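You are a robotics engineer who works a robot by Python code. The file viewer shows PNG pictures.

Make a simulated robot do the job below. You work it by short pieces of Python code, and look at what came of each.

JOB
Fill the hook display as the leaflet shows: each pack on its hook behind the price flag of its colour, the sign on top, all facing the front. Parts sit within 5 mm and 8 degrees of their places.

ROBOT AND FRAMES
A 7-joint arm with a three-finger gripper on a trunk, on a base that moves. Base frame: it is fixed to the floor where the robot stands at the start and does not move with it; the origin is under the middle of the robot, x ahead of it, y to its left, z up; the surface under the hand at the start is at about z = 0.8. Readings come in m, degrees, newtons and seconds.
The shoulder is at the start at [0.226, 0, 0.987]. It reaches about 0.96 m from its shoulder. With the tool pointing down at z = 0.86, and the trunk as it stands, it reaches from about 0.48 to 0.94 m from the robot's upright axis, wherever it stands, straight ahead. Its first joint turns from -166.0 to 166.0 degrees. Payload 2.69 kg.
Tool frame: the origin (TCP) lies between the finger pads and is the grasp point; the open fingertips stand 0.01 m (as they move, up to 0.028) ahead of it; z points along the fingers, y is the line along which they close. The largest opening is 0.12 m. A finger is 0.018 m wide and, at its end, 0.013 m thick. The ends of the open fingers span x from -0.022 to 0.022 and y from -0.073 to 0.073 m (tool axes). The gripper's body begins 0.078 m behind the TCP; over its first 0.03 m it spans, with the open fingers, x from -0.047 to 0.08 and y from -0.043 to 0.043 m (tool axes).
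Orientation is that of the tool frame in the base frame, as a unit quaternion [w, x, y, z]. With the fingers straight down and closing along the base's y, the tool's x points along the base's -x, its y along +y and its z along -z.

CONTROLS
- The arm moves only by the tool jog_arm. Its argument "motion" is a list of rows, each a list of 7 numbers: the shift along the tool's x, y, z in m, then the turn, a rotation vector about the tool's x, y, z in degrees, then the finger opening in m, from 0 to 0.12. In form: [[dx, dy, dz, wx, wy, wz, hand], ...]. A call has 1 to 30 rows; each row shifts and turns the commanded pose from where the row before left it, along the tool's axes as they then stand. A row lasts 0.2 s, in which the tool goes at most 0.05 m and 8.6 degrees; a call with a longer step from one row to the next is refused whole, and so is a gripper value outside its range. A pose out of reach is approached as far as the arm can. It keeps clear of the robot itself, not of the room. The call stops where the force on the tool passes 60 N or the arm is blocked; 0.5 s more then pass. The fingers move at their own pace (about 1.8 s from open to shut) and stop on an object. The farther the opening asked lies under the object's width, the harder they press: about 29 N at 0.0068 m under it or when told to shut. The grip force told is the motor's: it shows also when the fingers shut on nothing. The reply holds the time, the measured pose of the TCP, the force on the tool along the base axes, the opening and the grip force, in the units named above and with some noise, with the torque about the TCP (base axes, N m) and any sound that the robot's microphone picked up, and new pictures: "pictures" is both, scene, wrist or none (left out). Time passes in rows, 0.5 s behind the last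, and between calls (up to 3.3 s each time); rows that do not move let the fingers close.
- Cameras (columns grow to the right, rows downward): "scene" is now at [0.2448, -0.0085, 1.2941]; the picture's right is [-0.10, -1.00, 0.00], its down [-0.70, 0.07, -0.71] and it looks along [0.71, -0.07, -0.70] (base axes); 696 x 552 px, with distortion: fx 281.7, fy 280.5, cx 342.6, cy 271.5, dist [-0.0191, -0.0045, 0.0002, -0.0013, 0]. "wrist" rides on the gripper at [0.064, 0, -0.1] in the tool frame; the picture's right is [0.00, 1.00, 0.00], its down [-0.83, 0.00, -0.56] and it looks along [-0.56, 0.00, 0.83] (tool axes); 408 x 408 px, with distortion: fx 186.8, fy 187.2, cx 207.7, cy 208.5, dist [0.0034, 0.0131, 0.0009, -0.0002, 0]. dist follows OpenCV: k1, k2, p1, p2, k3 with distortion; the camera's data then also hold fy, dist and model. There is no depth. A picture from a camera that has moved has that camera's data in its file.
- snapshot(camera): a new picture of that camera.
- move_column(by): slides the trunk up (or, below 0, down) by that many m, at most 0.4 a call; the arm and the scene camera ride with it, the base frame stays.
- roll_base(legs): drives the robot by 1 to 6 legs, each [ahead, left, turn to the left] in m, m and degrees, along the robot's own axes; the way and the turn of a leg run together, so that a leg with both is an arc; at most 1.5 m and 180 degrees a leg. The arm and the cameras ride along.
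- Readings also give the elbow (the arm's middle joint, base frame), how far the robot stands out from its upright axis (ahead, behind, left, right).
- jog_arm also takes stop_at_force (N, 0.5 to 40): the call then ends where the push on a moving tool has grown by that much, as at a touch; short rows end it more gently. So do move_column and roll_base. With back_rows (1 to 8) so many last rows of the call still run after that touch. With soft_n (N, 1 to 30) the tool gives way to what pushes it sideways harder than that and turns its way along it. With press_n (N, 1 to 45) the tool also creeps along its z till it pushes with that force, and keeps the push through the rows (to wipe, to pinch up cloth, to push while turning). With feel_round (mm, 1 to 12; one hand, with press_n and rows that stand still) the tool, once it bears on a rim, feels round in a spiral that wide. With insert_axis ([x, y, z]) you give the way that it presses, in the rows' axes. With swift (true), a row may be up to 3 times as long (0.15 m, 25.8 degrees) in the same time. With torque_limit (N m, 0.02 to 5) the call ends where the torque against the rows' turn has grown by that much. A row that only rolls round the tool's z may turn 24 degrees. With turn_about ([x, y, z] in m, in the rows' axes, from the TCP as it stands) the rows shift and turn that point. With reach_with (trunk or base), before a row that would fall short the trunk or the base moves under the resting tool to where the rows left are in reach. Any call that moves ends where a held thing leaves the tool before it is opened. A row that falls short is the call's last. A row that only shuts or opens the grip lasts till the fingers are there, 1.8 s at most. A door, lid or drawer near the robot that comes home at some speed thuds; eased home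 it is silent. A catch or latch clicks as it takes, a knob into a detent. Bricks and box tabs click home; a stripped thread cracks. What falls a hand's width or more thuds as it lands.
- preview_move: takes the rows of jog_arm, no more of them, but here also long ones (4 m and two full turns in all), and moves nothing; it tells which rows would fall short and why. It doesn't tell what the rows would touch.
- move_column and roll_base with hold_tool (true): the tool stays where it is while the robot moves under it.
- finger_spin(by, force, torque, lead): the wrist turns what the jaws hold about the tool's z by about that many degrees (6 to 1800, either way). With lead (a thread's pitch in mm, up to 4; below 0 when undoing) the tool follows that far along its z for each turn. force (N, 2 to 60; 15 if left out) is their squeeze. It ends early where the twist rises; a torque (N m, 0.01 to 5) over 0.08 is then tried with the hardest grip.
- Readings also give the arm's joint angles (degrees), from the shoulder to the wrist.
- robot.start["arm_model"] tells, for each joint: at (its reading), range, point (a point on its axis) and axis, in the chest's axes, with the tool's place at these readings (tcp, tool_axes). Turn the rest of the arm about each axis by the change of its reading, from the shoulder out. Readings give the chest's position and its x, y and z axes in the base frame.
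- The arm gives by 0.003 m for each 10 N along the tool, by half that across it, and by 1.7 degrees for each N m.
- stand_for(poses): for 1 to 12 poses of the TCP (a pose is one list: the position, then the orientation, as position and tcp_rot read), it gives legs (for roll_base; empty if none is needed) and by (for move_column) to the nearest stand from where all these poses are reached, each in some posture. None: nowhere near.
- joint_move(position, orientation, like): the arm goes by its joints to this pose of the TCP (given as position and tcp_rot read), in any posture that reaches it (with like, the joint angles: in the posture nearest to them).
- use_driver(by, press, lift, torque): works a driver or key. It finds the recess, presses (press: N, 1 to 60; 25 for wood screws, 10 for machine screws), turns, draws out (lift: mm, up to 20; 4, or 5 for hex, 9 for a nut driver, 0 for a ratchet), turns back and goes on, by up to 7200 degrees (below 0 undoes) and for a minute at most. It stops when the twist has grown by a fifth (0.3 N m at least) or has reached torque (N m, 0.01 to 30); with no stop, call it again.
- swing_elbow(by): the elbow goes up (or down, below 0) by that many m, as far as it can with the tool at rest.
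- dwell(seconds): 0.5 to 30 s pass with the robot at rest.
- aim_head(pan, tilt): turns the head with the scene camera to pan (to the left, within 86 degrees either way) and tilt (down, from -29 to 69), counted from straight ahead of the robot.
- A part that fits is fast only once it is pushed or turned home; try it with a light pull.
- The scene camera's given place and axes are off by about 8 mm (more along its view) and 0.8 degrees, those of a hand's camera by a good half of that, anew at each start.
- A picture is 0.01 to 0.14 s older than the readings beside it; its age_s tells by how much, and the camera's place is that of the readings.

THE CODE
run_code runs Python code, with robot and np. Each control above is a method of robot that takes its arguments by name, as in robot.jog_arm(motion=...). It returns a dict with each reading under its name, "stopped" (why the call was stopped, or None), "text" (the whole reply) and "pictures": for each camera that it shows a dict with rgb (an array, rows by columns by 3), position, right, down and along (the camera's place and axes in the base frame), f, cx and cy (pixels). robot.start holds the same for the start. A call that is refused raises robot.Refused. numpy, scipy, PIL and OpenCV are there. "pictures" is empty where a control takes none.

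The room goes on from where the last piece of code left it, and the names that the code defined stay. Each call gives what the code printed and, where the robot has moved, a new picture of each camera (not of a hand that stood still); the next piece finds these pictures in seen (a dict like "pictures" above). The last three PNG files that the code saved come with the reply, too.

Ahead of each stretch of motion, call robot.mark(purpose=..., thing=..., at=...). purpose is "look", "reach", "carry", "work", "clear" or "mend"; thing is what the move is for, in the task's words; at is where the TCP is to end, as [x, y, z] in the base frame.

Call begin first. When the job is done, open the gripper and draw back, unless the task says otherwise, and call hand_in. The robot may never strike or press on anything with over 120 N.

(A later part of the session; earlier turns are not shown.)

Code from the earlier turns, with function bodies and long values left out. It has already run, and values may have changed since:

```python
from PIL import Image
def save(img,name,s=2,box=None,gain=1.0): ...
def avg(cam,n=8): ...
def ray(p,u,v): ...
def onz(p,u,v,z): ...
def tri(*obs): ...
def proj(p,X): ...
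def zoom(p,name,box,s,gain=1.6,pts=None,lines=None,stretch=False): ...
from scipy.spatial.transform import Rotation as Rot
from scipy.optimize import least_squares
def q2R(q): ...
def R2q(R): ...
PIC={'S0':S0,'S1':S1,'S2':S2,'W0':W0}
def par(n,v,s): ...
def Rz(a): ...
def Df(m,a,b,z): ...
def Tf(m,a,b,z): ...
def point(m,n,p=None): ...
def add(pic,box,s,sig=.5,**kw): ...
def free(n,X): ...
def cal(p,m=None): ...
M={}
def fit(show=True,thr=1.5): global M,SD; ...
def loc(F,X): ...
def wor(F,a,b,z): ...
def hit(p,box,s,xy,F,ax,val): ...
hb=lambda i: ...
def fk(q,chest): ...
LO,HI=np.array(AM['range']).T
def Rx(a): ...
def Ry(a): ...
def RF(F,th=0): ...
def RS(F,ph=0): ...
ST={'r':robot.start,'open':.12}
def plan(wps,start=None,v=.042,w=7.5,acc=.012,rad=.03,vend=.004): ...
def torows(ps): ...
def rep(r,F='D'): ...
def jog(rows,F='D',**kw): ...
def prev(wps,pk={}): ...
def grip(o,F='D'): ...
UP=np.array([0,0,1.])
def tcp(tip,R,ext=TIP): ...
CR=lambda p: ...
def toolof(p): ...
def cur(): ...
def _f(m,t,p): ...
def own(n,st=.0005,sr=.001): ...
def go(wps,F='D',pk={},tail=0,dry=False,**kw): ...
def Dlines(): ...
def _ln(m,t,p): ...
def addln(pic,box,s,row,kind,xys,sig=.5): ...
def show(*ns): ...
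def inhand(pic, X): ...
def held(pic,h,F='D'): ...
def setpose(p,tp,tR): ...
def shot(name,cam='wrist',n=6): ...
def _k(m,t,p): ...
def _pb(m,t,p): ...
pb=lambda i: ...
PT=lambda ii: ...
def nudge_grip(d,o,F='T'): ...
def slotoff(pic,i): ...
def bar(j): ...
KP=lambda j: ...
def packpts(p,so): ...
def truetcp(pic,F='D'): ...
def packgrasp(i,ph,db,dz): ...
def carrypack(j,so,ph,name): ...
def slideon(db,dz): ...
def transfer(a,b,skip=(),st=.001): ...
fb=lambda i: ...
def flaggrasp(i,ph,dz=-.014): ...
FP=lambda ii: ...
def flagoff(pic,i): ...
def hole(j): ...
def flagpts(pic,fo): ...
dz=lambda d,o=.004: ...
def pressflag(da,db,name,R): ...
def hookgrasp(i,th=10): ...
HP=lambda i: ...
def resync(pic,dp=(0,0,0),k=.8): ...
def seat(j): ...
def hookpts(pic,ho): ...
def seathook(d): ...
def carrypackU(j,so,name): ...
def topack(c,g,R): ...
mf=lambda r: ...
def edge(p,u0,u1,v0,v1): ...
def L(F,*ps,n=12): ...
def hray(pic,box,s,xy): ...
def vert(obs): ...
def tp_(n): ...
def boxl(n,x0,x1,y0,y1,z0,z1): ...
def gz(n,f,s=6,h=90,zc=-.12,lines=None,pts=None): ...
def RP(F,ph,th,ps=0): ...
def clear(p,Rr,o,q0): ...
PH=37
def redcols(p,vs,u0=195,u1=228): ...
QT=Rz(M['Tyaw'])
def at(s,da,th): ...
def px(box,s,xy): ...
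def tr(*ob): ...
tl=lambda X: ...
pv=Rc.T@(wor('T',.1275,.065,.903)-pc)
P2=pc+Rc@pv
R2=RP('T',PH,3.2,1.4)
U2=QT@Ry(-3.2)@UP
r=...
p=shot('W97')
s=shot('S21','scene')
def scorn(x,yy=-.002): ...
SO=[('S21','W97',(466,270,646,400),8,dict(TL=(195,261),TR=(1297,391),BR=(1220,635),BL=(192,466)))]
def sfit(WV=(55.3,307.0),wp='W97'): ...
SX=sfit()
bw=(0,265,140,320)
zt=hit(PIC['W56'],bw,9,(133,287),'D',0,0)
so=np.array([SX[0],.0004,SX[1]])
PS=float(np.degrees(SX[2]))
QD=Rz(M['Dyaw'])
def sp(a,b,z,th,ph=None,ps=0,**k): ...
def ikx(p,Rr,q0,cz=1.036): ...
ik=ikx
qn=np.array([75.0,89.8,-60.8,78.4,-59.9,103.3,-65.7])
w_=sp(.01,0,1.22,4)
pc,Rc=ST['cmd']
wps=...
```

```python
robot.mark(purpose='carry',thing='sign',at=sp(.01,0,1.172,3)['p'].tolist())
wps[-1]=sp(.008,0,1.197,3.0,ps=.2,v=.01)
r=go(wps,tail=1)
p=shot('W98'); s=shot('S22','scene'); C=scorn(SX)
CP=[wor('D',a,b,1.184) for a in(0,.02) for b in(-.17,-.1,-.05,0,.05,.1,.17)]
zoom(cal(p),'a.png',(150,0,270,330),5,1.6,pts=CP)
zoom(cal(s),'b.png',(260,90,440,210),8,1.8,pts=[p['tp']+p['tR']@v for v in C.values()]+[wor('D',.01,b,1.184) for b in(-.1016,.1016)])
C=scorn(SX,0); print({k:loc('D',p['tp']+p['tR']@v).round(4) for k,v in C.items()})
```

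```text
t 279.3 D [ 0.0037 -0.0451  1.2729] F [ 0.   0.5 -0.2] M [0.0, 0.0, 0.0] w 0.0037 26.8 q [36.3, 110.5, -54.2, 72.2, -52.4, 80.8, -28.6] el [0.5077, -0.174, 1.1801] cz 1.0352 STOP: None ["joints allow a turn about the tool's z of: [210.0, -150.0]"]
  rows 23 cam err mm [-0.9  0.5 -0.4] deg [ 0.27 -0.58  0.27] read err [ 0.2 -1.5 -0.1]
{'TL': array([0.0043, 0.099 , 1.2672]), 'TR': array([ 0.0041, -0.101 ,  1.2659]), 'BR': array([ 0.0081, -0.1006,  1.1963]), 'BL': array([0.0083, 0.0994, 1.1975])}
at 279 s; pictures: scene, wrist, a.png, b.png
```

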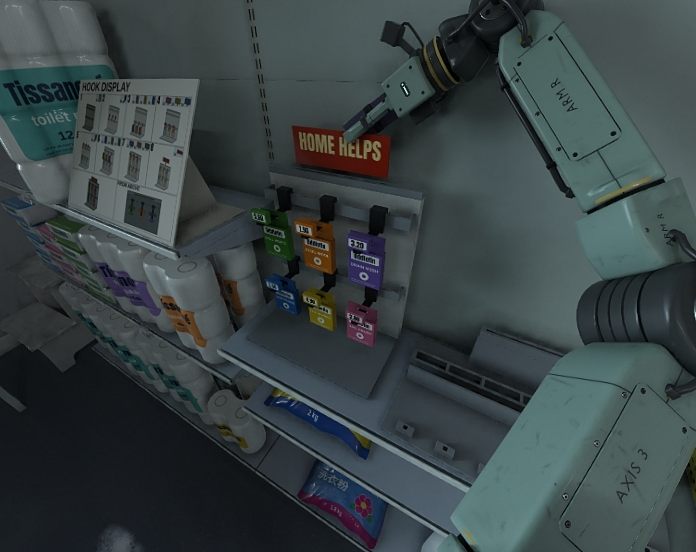

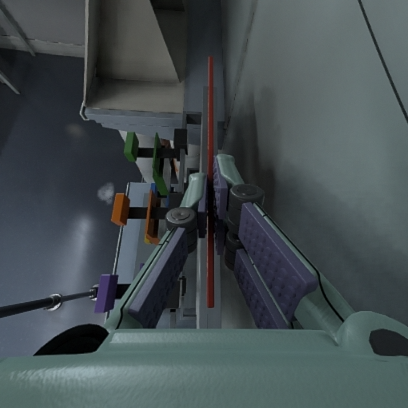

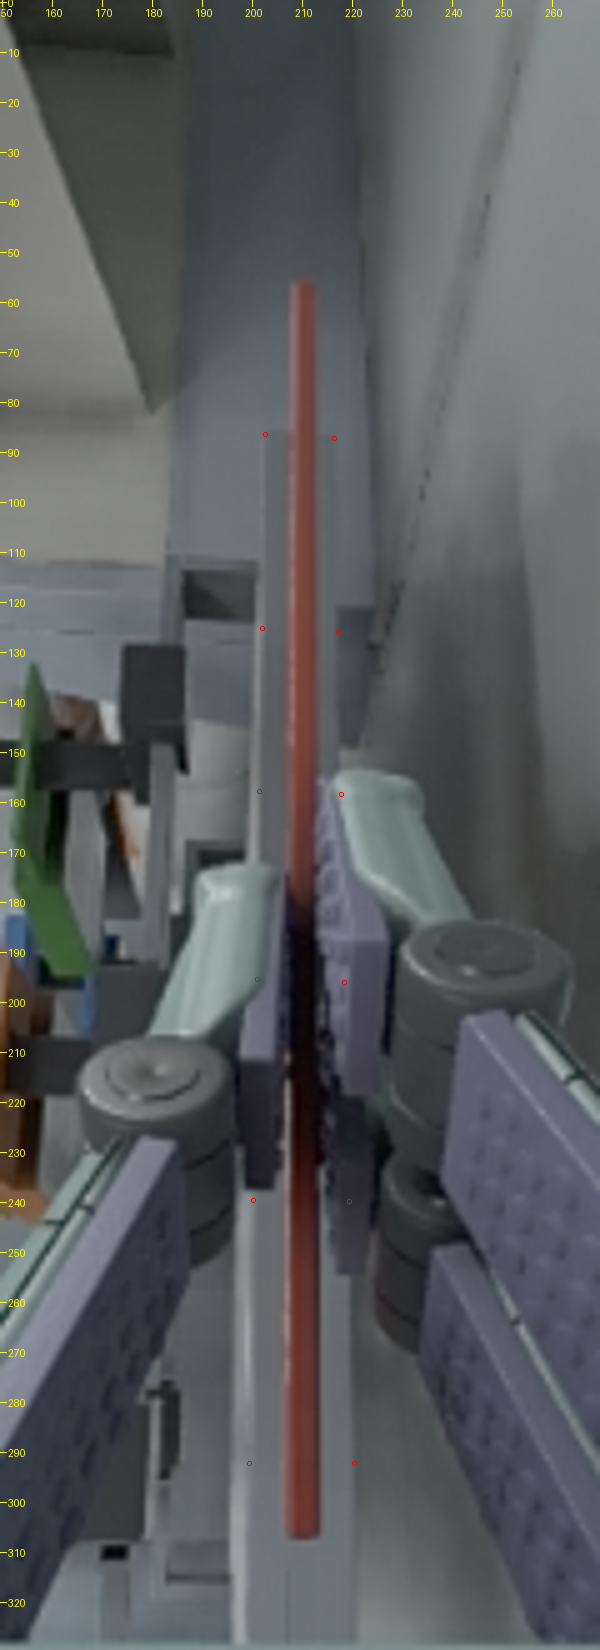

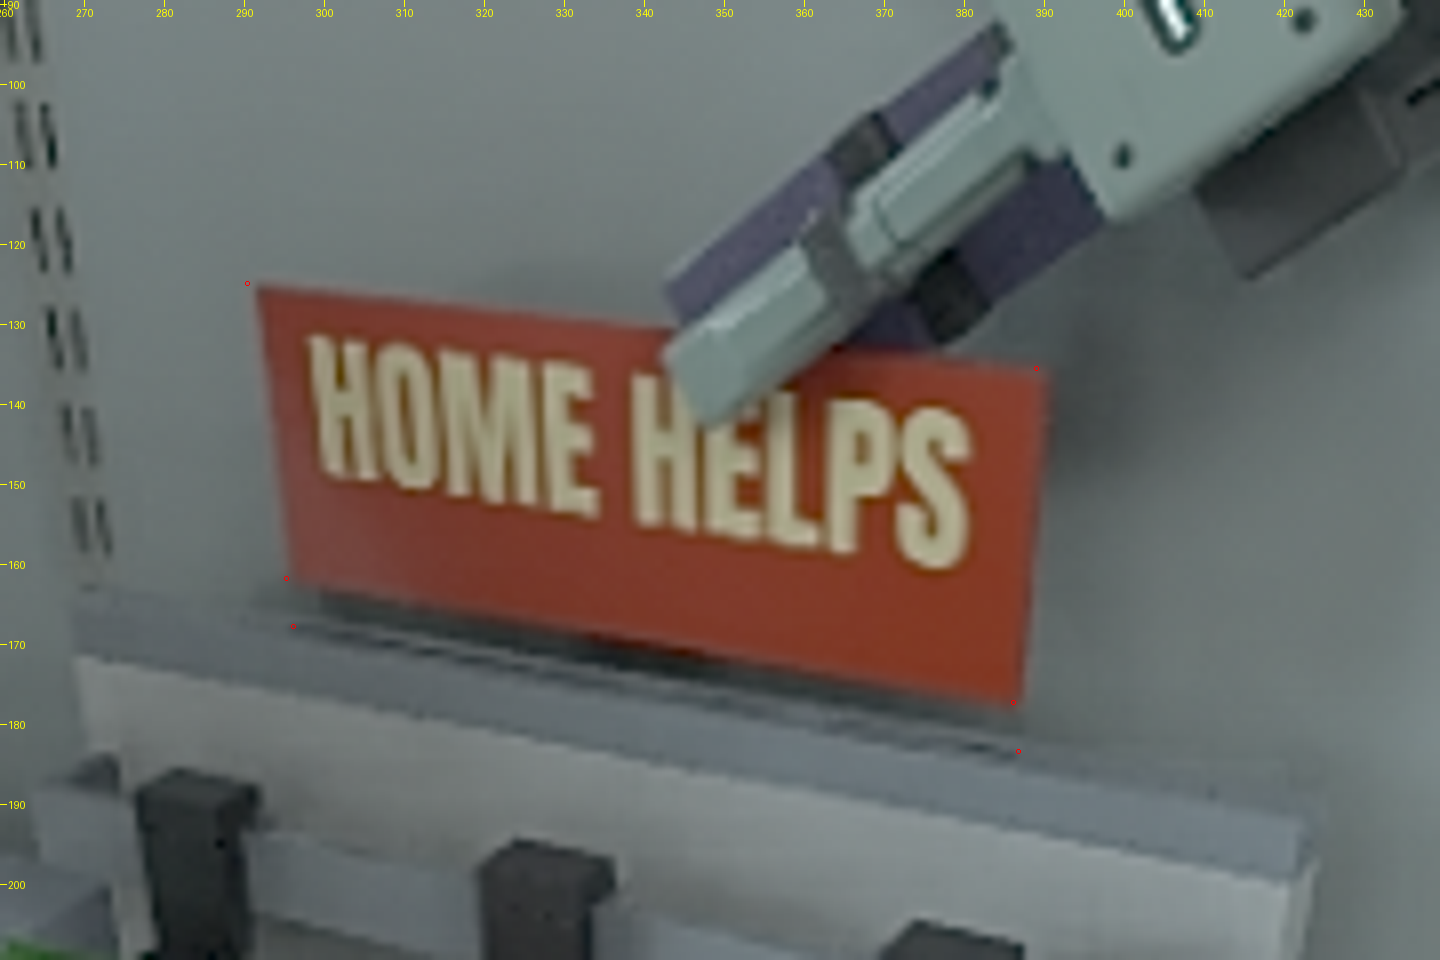

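```python
s=shot('S22','scene',16); p=shot('W98',n=12)
def prof(p,v,u0,u1,h=2): return p['rgb'][v-h:v+h+1,u0:u1].mean((0,2)).round(0).astype(int).tolist()
for v in (92,104,130,143,265,290,318): print(v,list(zip(range(195,225),prof(p,v,195,225))))
C=scorn(SX,0); c_=cal(p)
for k in C: print(k,proj(c_,[p['tp']+p['tR']@C[k]]).round(2))
print(proj(c_,[p['tp']+p['tR']@(C['B'+k]+(C['B'+k]-C['T'+k])*.19) for k in 'LR']).round(2))
print(proj(c_,[wor('D',a,b,1.184) for b in(.14,.1,-.1,-.13) for a in(0,.02)]).round(2))
A=zoom(cal(s),'a.png',(284,150,314,180),24,1.5,stretch=True); B=zoom(cal(s),'a.png',(370,165,400,195),24,1.5,stretch=True)
im=Image.new('RGB',(1440,720)); im.paste(A,(0,0)); im.paste(B,(720,0)); im.save('a.png')
A=zoom(c_,'b.png',(190,75,230,155),12,1.2,stretch=True); B=zoom(c_,'b.png',(190,250,230,330),12,1.0,stretch=True)
im=Image.new('RGB',(960,960)); im.paste(A,(0,0)); im.paste(B,(480,0)); im.save('b.png')
```

```text
92 [(195, 69), (196, 69), (197, 69), (198, 70), (199, 70), (200, 70), (201, 70), (202, 73), (203, 58), (204, 56), (205, 57), (206, 55), (207, 55), (208, 67), (209, 55), (210, 43), (211, 43), (212, 39), (213, 49), (214, 55), (215, 54), (216, 54), (217, 58), (218, 59), (219, 58), (220, 56), (221, 54), (222, 52), (223, 50), (224, 36)]
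104 [(195, 71), (196, 71), (197, 70), (198, 70), (199, 70), (200, 70), (201, 70), (202, 72), (203, 57), (204, 57), (205, 57), (206, 55), (207, 59), (208, 78), (209, 52), (210, 43), (211, 43), (212, 38), (213, 50), (214, 56), (215, 55), (216, 53), (217, 56), (218, 59), (219, 58), (220, 56), (221, 55), (222, 53), (223, 51), (224, 42)]
130 [(195, 57), (196, 56), (197, 56), (198, 57), (199, 56), (200, 60), (201, 88), (202, 67), (203, 51), (204, 52), (205, 52), (206, 49), (207, 55), (208, 72), (209, 49), (210, 44), (211, 43), (212, 37), (213, 46), (214, 54), (215, 52), (216, 53), (217, 44), (218, 38), (219, 36), (220, 34), (221, 32), (222, 29), (223, 24), (224, 22)]
143 [(195, 53), (196, 52), (197, 49), (198, 48), (199, 45), (200, 59), (201, 80), (202, 56), (203, 49), (204, 50), (205, 50), (206, 47), (207, 53), (208, 70), (209, 46), (210, 42), (211, 43), (212, 37), (213, 44), (214, 53), (215, 51), (216, 52), (217, 43), (218, 32), (219, 32), (220, 32), (221, 31), (222, 30), (223, 36), (224, 37)]
265 [(195, 43), (196, 55), (197, 83), (198, 93), (199, 118), (200, 82), (201, 62), (202, 62), (203, 62), (204, 62), (205, 60), (206, 67), (207, 90), (208, 40), (209, 30), (210, 30), (211, 31), (212, 27), (213, 19), (214, 61), (215, 63), (216, 61), (217, 61), (218, 60), (219, 57), (220, 35), (221, 34), (222, 37), (223, 38), (224, 40)]
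290 [(195, 47), (196, 65), (197, 82), (198, 80), (199, 78), (200, 76), (201, 66), (202, 65), (203, 65), (204, 64), (205, 64), (206, 70), (207, 58), (208, 42), (209, 32), (210, 32), (211, 33), (212, 30), (213, 22), (214, 57), (215, 65), (216, 63), (217, 63), (218, 64), (219, 64), (220, 53), (221, 41), (222, 43), (223, 43), (224, 43)]
318 [(195, 52), (196, 80), (197, 118), (198, 116), (199, 86), (200, 73), (201, 73), (202, 72), (203, 72), (204, 71), (205, 71), (206, 72), (207, 61), (208, 68), (209, 68), (210, 68), (211, 69), (212, 69), (213, 70), (214, 71), (215, 70), (216, 70), (217, 70), (218, 68), (219, 68), (220, 63), (221, 67), (222, 73), (223, 73), (224, 73)]
TL [[210.18  55.21]]
TR [[210.64 307.28]]
BR [[208.88 294.12]]
BL [[209.05 117.75]]
[[208.91 125.75]
 [208.69 292.72]]
[[202.32 102.19]
 [216.72 103.05]
 [201.98 125.25]
 [217.15 126.03]
 [199.41 292.27]
 [220.32 292.2 ]
 [198.81 329.26]
 [221.04 328.91]]
at 279 s; pictures: a.png, b.png
```

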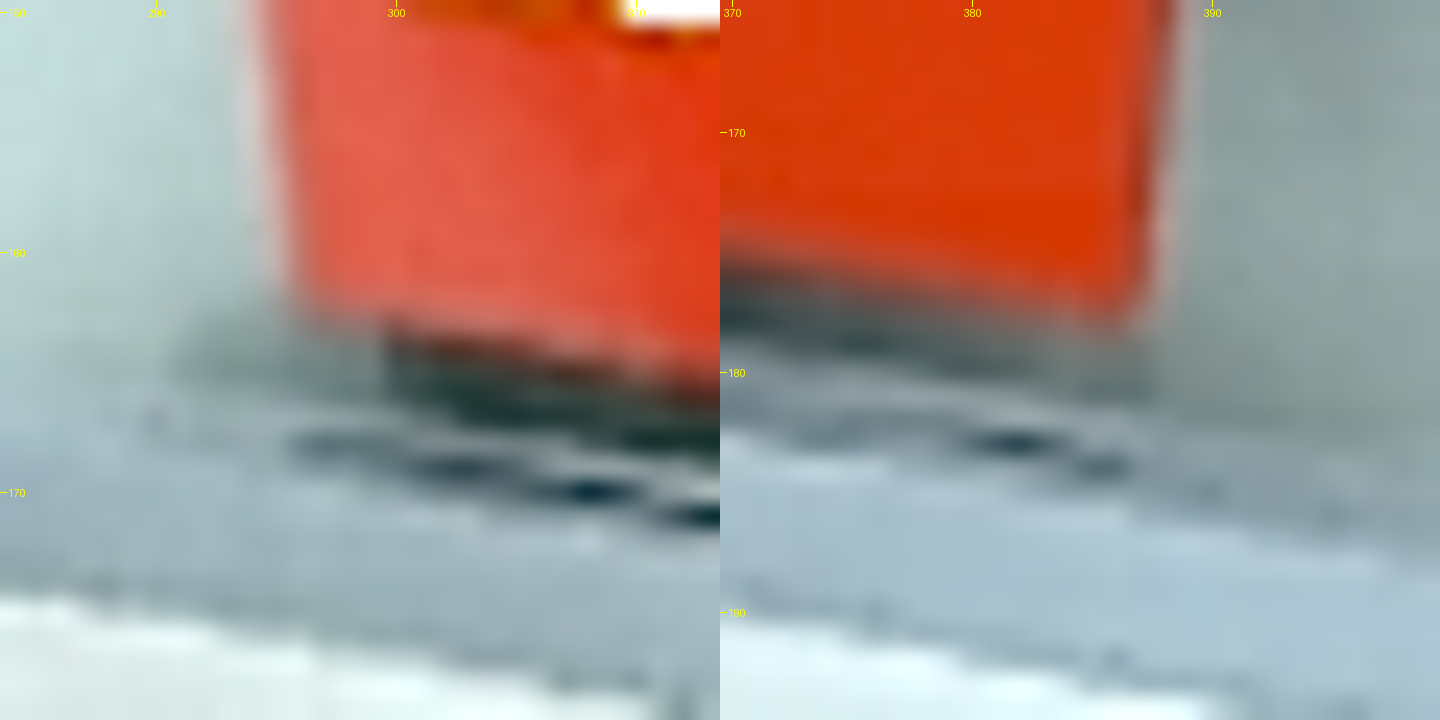

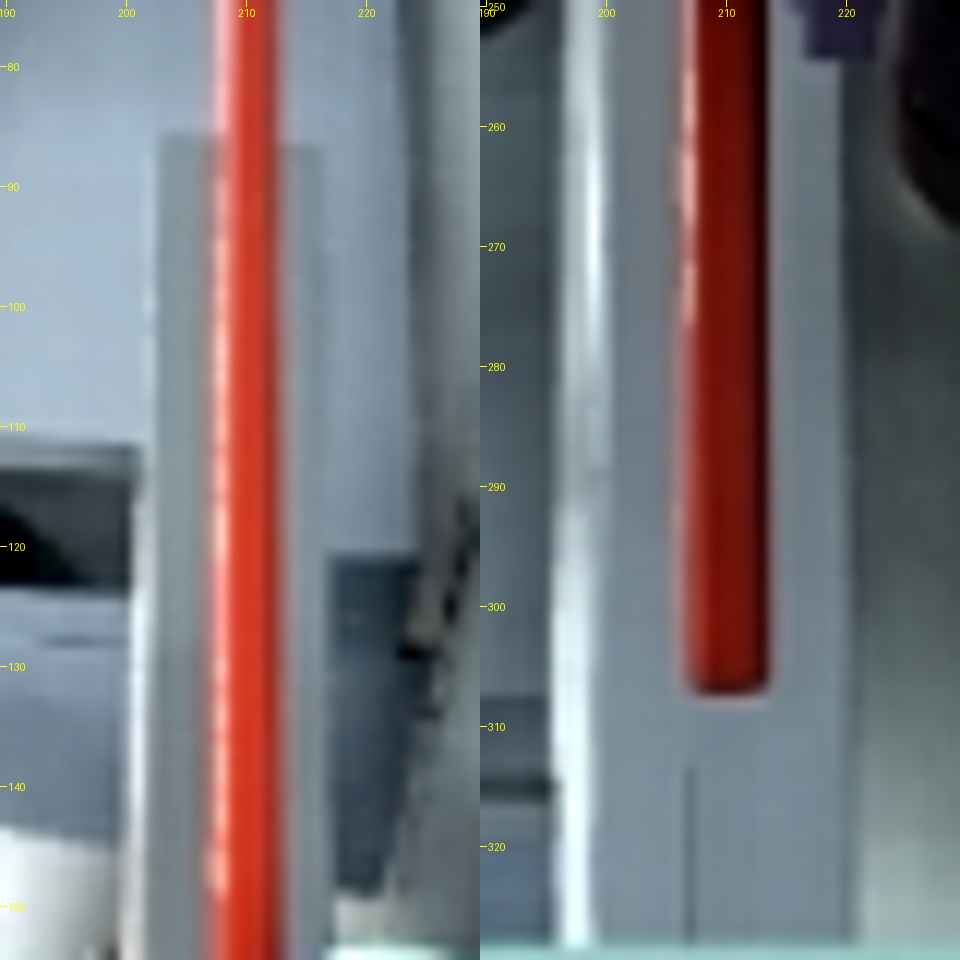

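```python
H=lambda u,v,a:hit(PIC['S22'],(0,0,0,0),1,(u+.5,v+.5),'D',0,a).round(4)
s=PIC['S22']; Yl=s['rgb']@[.299,.587,.114]; Cr=s['rgb'][...,0]-s['rgb'][...,1]
def ed(I,v,u0,u1):
    g=I[v,u0:u1]; a,b=g[:2].mean(),g[-2:].mean(); return u0-.5+((b-g)/(b-a)).sum()
for I in (Yl,Cr):
    print('L',[H(ed(I,v,int(291.5+(v-125)*.115)-4,int(291.5+(v-125)*.115)+5),v,.0063-(162-v)/37*.004)[1].item() for v in(128,130,152,155,158,160)])
    print('R',[H(ed(I,v,int(390.7-(v-136)*.08)-4,int(390.7-(v-136)*.08)+6),v,.0101-(177-v)/42*.004)[1].item() for v in(139,145,152,160,166,170,174)])
def edv(I,u,v0,v1):
    g=I[v0:v1,u]; a,b=g[:2].mean(),g[-2:].mean(); return v0-.5+((b-g)/(b-a)).sum()
print('B',[H(u,edv(Cr,u,int(162.5+(u-296)*.172)-4,int(162.5+(u-296)*.172)+6),.0062)[1:].tolist() for u in(300,310,330,350,370,382)])
print('T',[H(u,edv(Cr,u,int(125.3+(u-291.5)*.105)-4,int(125.3+(u-291.5)*.105)+5),.005)[1:].tolist() for u in(295,310,330,382,386)])
print('slot',H(295.5,167.8,.009),H(386.5,184.1,.011))
print('cap ends',hit(s,(260,90,440,210),8,(76,657),'D',0,0).round(4),hit(s,(260,90,440,210),8,(1296,878),'D',0,0).round(4))
```

```text
L [0.0975, 0.0973, 0.0986, 0.0984, 0.0982, 0.0988]
R [-0.1011, -0.1016, -0.1083, -0.1023, -0.1019, -0.1025, -0.1014]
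L [0.0973, 0.0972, 0.0979, 0.0981, 0.0981, 0.098]
R [-0.1017, -0.1016, -0.1014, -0.1013, -0.1012, -0.1009, -0.101]
B [[0.0874, 1.1971], [0.0628, 1.1969], [0.0161, 1.1963], [-0.0278, 1.1958], [-0.0691, 1.1955], [-0.0927, 1.1954]]
T [[0.0905, 1.2665], [0.0561, 1.2664], [0.0129, 1.2661], [-0.0874, 1.265], [-0.0945, 1.2649]]
slot [0.009  0.1025 1.1842] [ 0.011  -0.1006  1.1824]
cap ends [0.     0.1697 1.1691] [ 0.     -0.1707  1.1709]
at 279 s; pictures: none, as the robot has not moved
```

```python
PS2=PS-.45
r=go([sp(.0093,.0013,1.190,3,PS2,.2,rad=.002),sp(.0098,.0013,1.184,3,PS2,.2,rad=.002,v=.0015),sp(.0103,.0013,1.168,2.8,PS2,.2,v=.002)],pk=dict(v=.0025,vend=.002),stop_at_force=3,tail=2)
print(r['text']); print('F',QD.T@np.array(r['wrist_force']),'M',QD.T@np.array(r['moment']))
p=shot('W99'); s=shot('S23','scene'); C=scorn(SX)
zoom(cal(p),'a.png',(150,0,270,330),5,1.6,pts=CP)
zoom(cal(s),'b.png',(260,90,440,210),8,1.8,pts=[wor('D',.01,b,1.184) for b in(-.1016,.1016)])
C=scorn(SX,0); print({k:loc('D',p['tp']+p['tR']@v).round(4) for k,v in C.items()})
```

```text
t 282.9 D [ 0.0065 -0.0415  1.2478] F [-0.5 -0.5 -0.6] M [-0.03, 0.01, -0.05] w 0.0037 26.8 q [37.2, 108.3, -55.3, 75.6, -53.5, 78.9, -28.5] el [0.5123, -0.181, 1.1645] cz 1.0352 STOP: stopped in row 16: the force on the tool changed by as much as was asked; the commanded pose now lies on the row's line, as far along as the tool got ["joints allow a turn about the tool's z of: [210.0, -150.0]", "stopped in row 16: the force on the tool changed by as much as was asked; the commanded pose now lies on the row's line, as far along as the tool got"]
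  rows 17 cam err mm [-1.5  0.9  3.8] deg [ 0.34 -0.83  0.36] read err [0.5 0.2 3.5]
t: 282.9
position: [0.763, 0.194, 1.2478]
tcp_rot: [-0.27, 0.671, 0.591, 0.357]
wrist_force: [-0.6, -0.4, -0.6]
moment: [-0.03, 0.01, -0.05]
gripper_width: 0.0037
finger_force: 26.8
joint angles: [37.2, 108.3, -55.3, 75.6, -53.5, 78.9, -28.5]
elbow: [0.5123, -0.181, 1.1645]
joints allow a turn about the tool's z of: [210.0, -150.0]
trunk travel left (down, up): [-0.612, 0.001]
robot x, y, heading: [-0.0015, 0.0011, 0.0]
stands out: [0.791, 0.306, 0.306, 0.306]
chest position: [0.1247, -0.0001, 1.0352]
chest axes: [[1.0, 0.0, 0.0], [0.0, 1.0, 0.0], [0.0, 0.0, 1.0]]
head pan, tilt: [20.1, 36.0]
stopped in row 16: the force on the tool changed by as much as was asked; the commanded pose now lies on the row's line, as far along as the tool got
F [-0.5316 -0.4873 -0.6   ] M [-0.0312  0.0053 -0.05  ]
{'TL': array([0.0066, 0.1021, 1.2413]), 'TR': array([ 0.0067, -0.0979,  1.2414]), 'BR': array([ 0.0108, -0.0979,  1.1717]), 'BL': array([0.0108, 0.1021, 1.1717])}
at 283 s; pictures: scene, wrist, a.png, b.png
```

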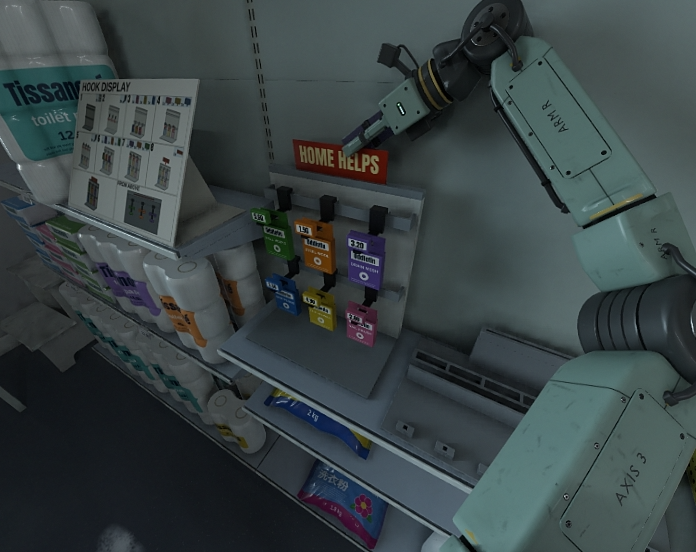

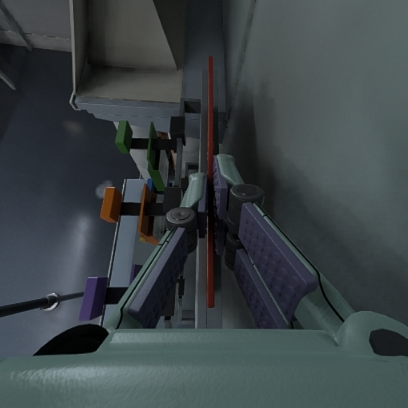

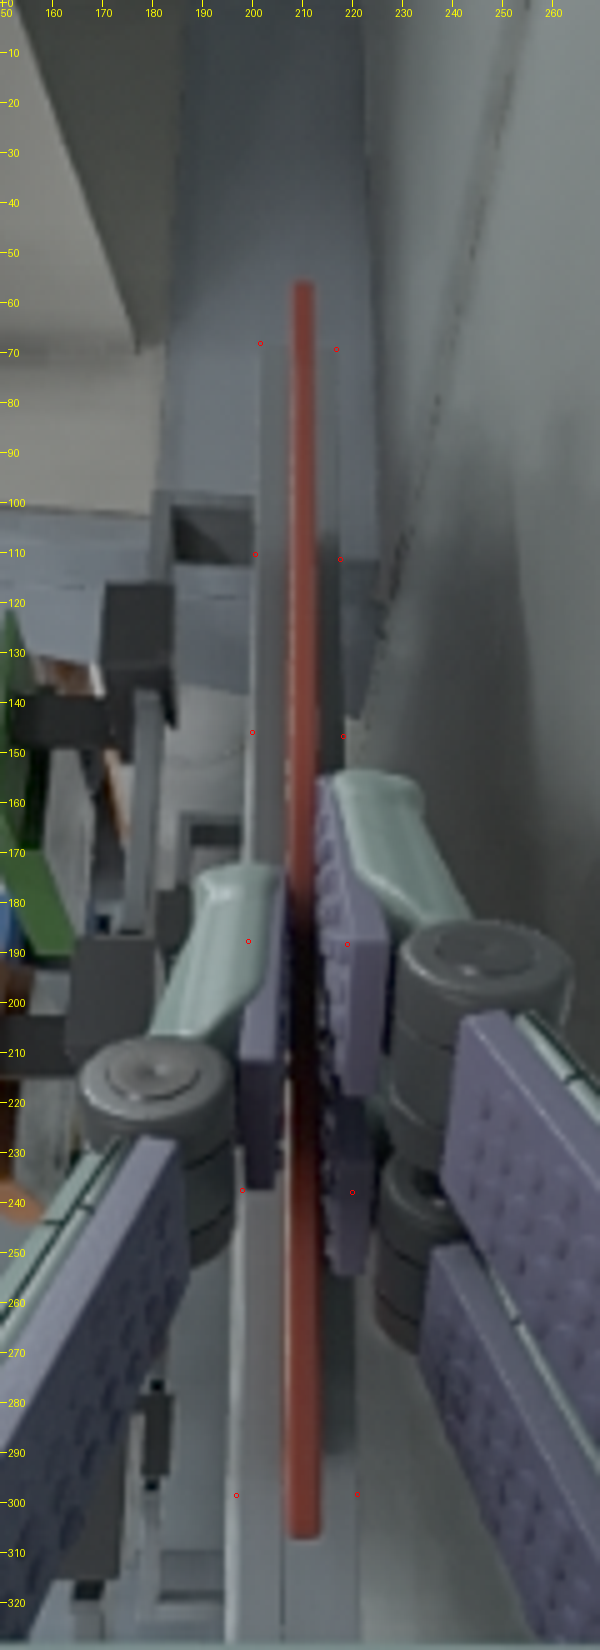

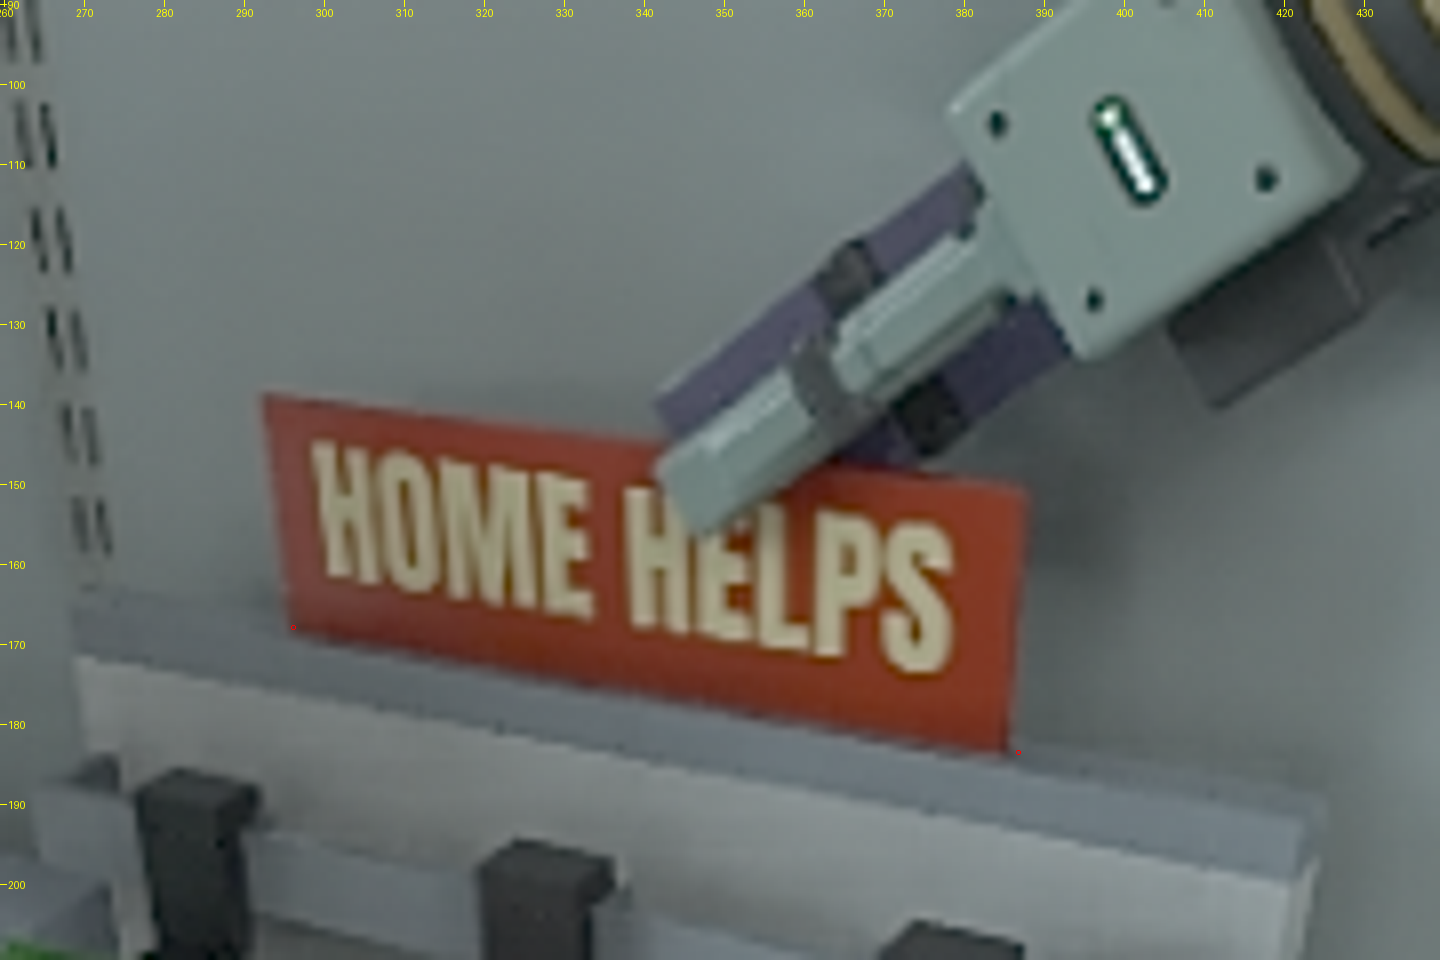

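```python
pc,Rc=ST['cmd']; bc=loc('D',pc+Rc@so); print(bc)
w1=sp(bc[0]-.0002,bc[1]-.0004,bc[2]-.0004,1.5,PS2,.3)
r=go([w1],pk=dict(v=.002,vend=.002,w=.6),stop_at_force=3,tail=2)
print('F',QD.T@np.array(r['wrist_force']),'M',QD.T@np.array(r['moment']))
p=shot('W100'); yD=QD.T@p['tR'][:,1]; print('pitch',np.degrees(np.arcsin(yD[2])))
assert np.linalg.norm(r['wrist_force'])<6
w2=sp(bc[0]-.003,bc[1]-.02,bc[2]+.042,2.5,PS2,.3)
robot.mark(purpose='clear',thing='sign',at=w2['p'].tolist())
grip(.018)
r=go([w2],pk=dict(v=.012,vend=.008))
p=shot('W101'); s=shot('S24','scene')
SV=[wor('D',a,b,1.241) for a in(.008,.012) for b in(-.1,-.05,0,.05,.1)]
zoom(cal(p),'a.png',(150,0,270,330),5,1.6,pts=CP+SV)
zoom(cal(s),'b.png',(260,90,440,210),8,1.8,pts=[wor('D',.008,b,z) for b in(-.1,.1) for z in(1.184,1.241)])
```

```text
[0.0108 0.0015 1.1715]
t 284.1 D [ 0.0073 -0.0417  1.2485] F [-0.6 -0.7  1.1] M [0.06, 0.03, 0.03] w 0.0037 26.8 q [36.6, 108.4, -55.5, 74.2, -52.9, 79.8, -28.4] el [0.5132, -0.1807, 1.1694] cz 1.0352 STOP: None ['mean force: [-0.2, 0.05, 0.6]', "joints allow a turn about the tool's z of: [210.0, -150.0]"]
  rows 5 cam err mm [-0.4 -0.4  1. ] deg [ 0.32 -0.94  0.56] read err [-0.6  0.2  1. ]
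F [-0.5997 -0.7002  1.1   ] M [0.0547 0.0388 0.03  ]
pitch 2.196961633600051
t 284.9 D [ 0.0069 -0.0424  1.2474] F [-0.5  0.6 -0.9] M [-0.01, 0.01, 0.01] w 0.0182 0.1 q [36.6, 108.3, -55.5, 74.4, -52.9, 79.7, -28.3] el [0.5134, -0.1762, 1.1655] cz 1.0352 STOP: None ['mean force: [-0.15, -0.09, 0.41]', "joints allow a turn about the tool's z of: [210.0, -150.0]"]
t 286.4 D [ 0.0039 -0.0619  1.29  ] F [-0.3  0.4  0.3] M [0.0, -0.04, 0.0] w 0.0182 0.2 q [36.4, 112.3, -53.1, 68.5, -51.2, 84.4, -29.5] el [0.5067, -0.168, 1.1919] cz 1.0352 STOP: None ["joints allow a turn about the tool's z of: [210.0, -150.0]"]
  rows 5 cam err mm [-1.2  1.9  0.6] deg [ 0.16 -0.65  0.5 ] read err [ 0.1 -0.4  0.2]
at 286 s; pictures: scene, wrist, a.png, b.png
```

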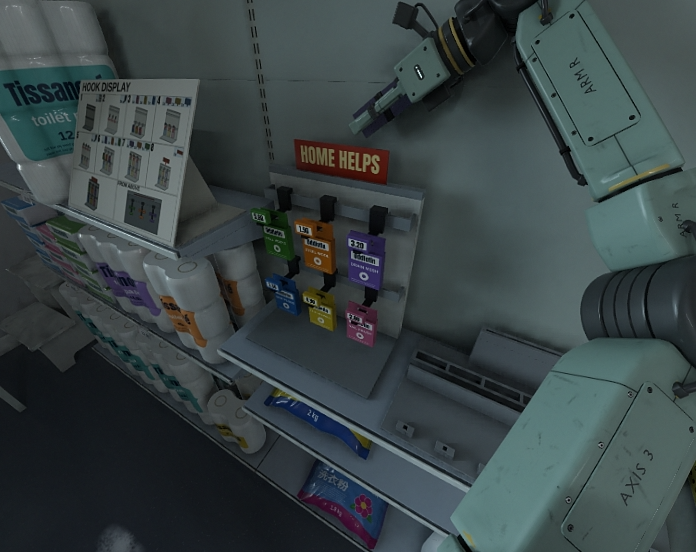

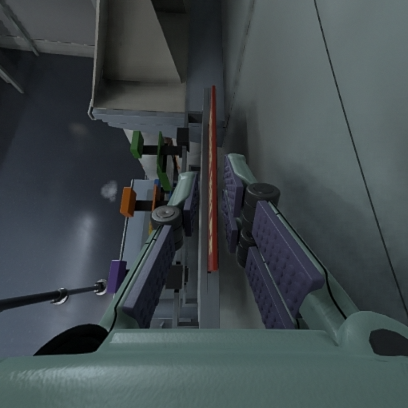

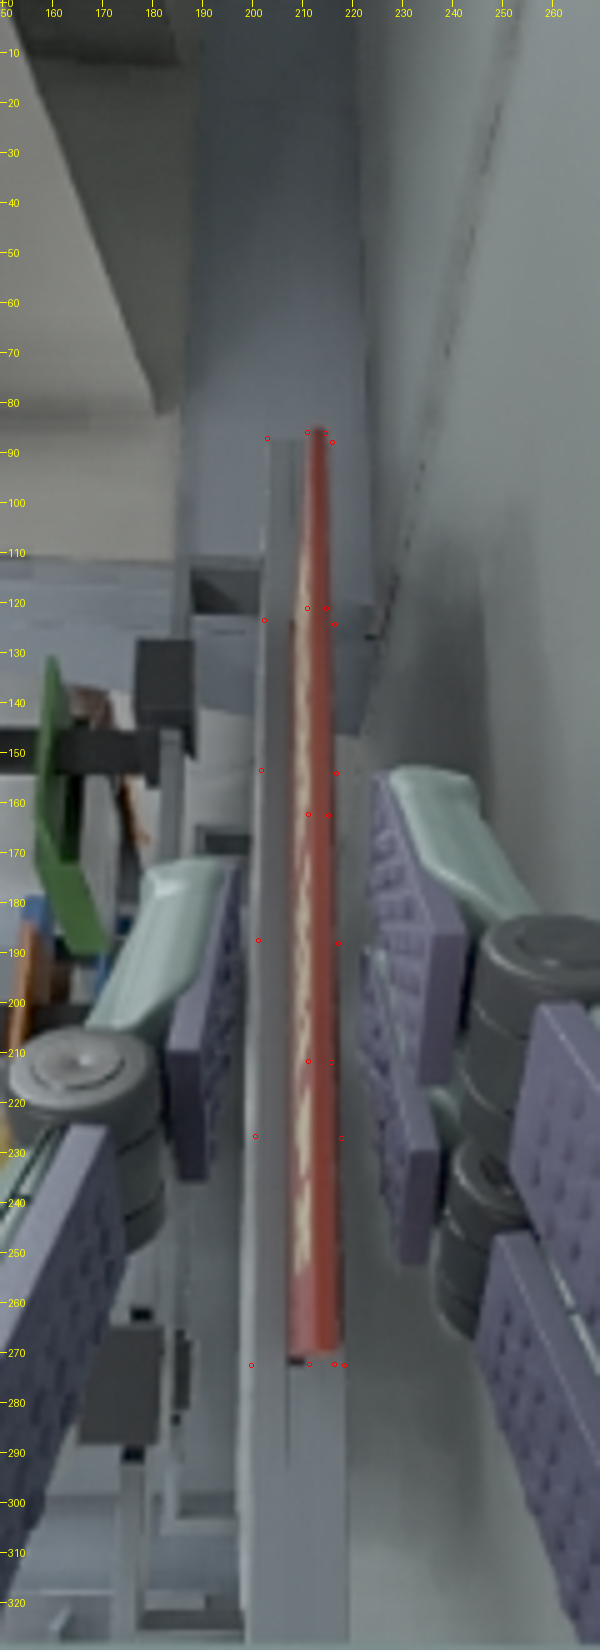

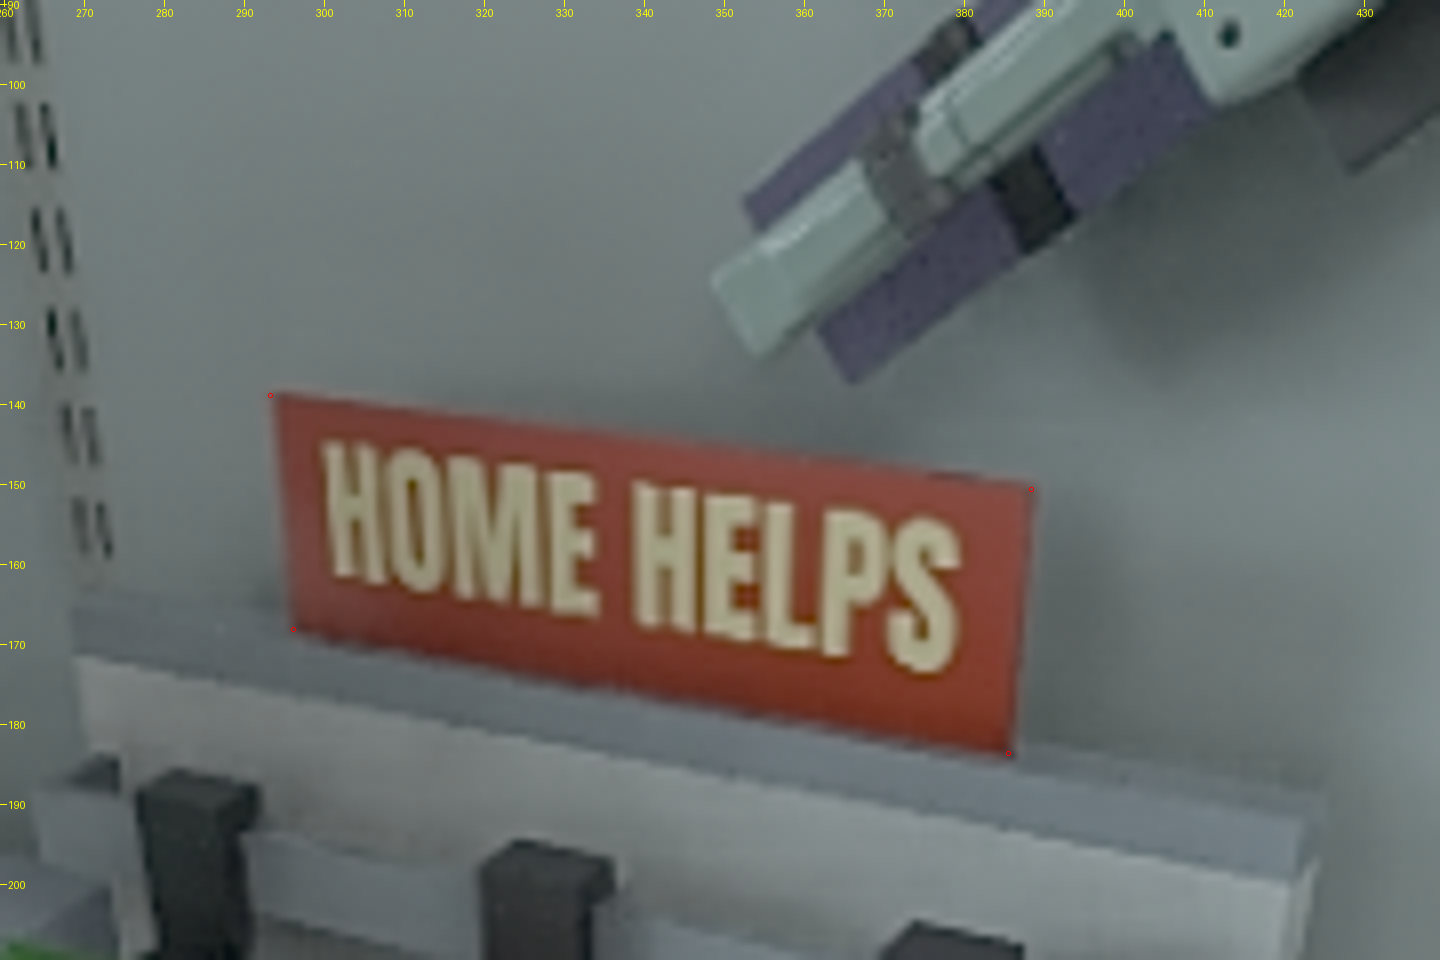

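```python
e=wor('D',-.15,-.27,1.27)
robot.mark(purpose='clear',thing='hook display',at=e.tolist())
r=go([dict(p=wor('D',-.05,-.12,1.30),R=RP('D',48,5),rad=.04,o=.018),dict(p=e,R=RP('D',42,6),o=.08)],pk=dict(v=.035),tail=1)
s=shot('S25','scene',12); p=shot('W102')
pts=[wor('D',*(hole(j)+[-.006,b,z])) for j in range(6) for b in(-.02,.02) for z in(0,.022)]
zoom(cal(s),'a.png',(235,125,435,365),6,1.9,pts=pts)
zoom(s,'b.png',(62,72,207,252),8,1.7,stretch=True)
zoom(cal(PIC['W101']),'c.png',(95,110,215,330),6,1.9,pts=[wor('D',-.0745,b0+b,1.122) for b0 in(.105,0,-.105) for b in(-.033,.033)])
```

```text
t 288.8 D [-0.1494 -0.2713  1.2694] F [-0.4  0.2 -0.6] M [0.04, -0.01, 0.02] w 0.0794 0.0 q [68.5, 104.4, -34.3, 96.3, -42.3, 99.4, -24.8] el [0.3699, -0.31, 1.1535] cz 1.0352 STOP: None ["joints allow a turn about the tool's z of: [50.0, -160.0]"]
  rows 11 cam err mm [-0.   0.9 -2.3] deg [ 0.48 -0.74  0.4 ] read err [ 0.6 -1.3 -0.6]
at 289 s; pictures: scene, wrist, a.png, b.png, c.png
```

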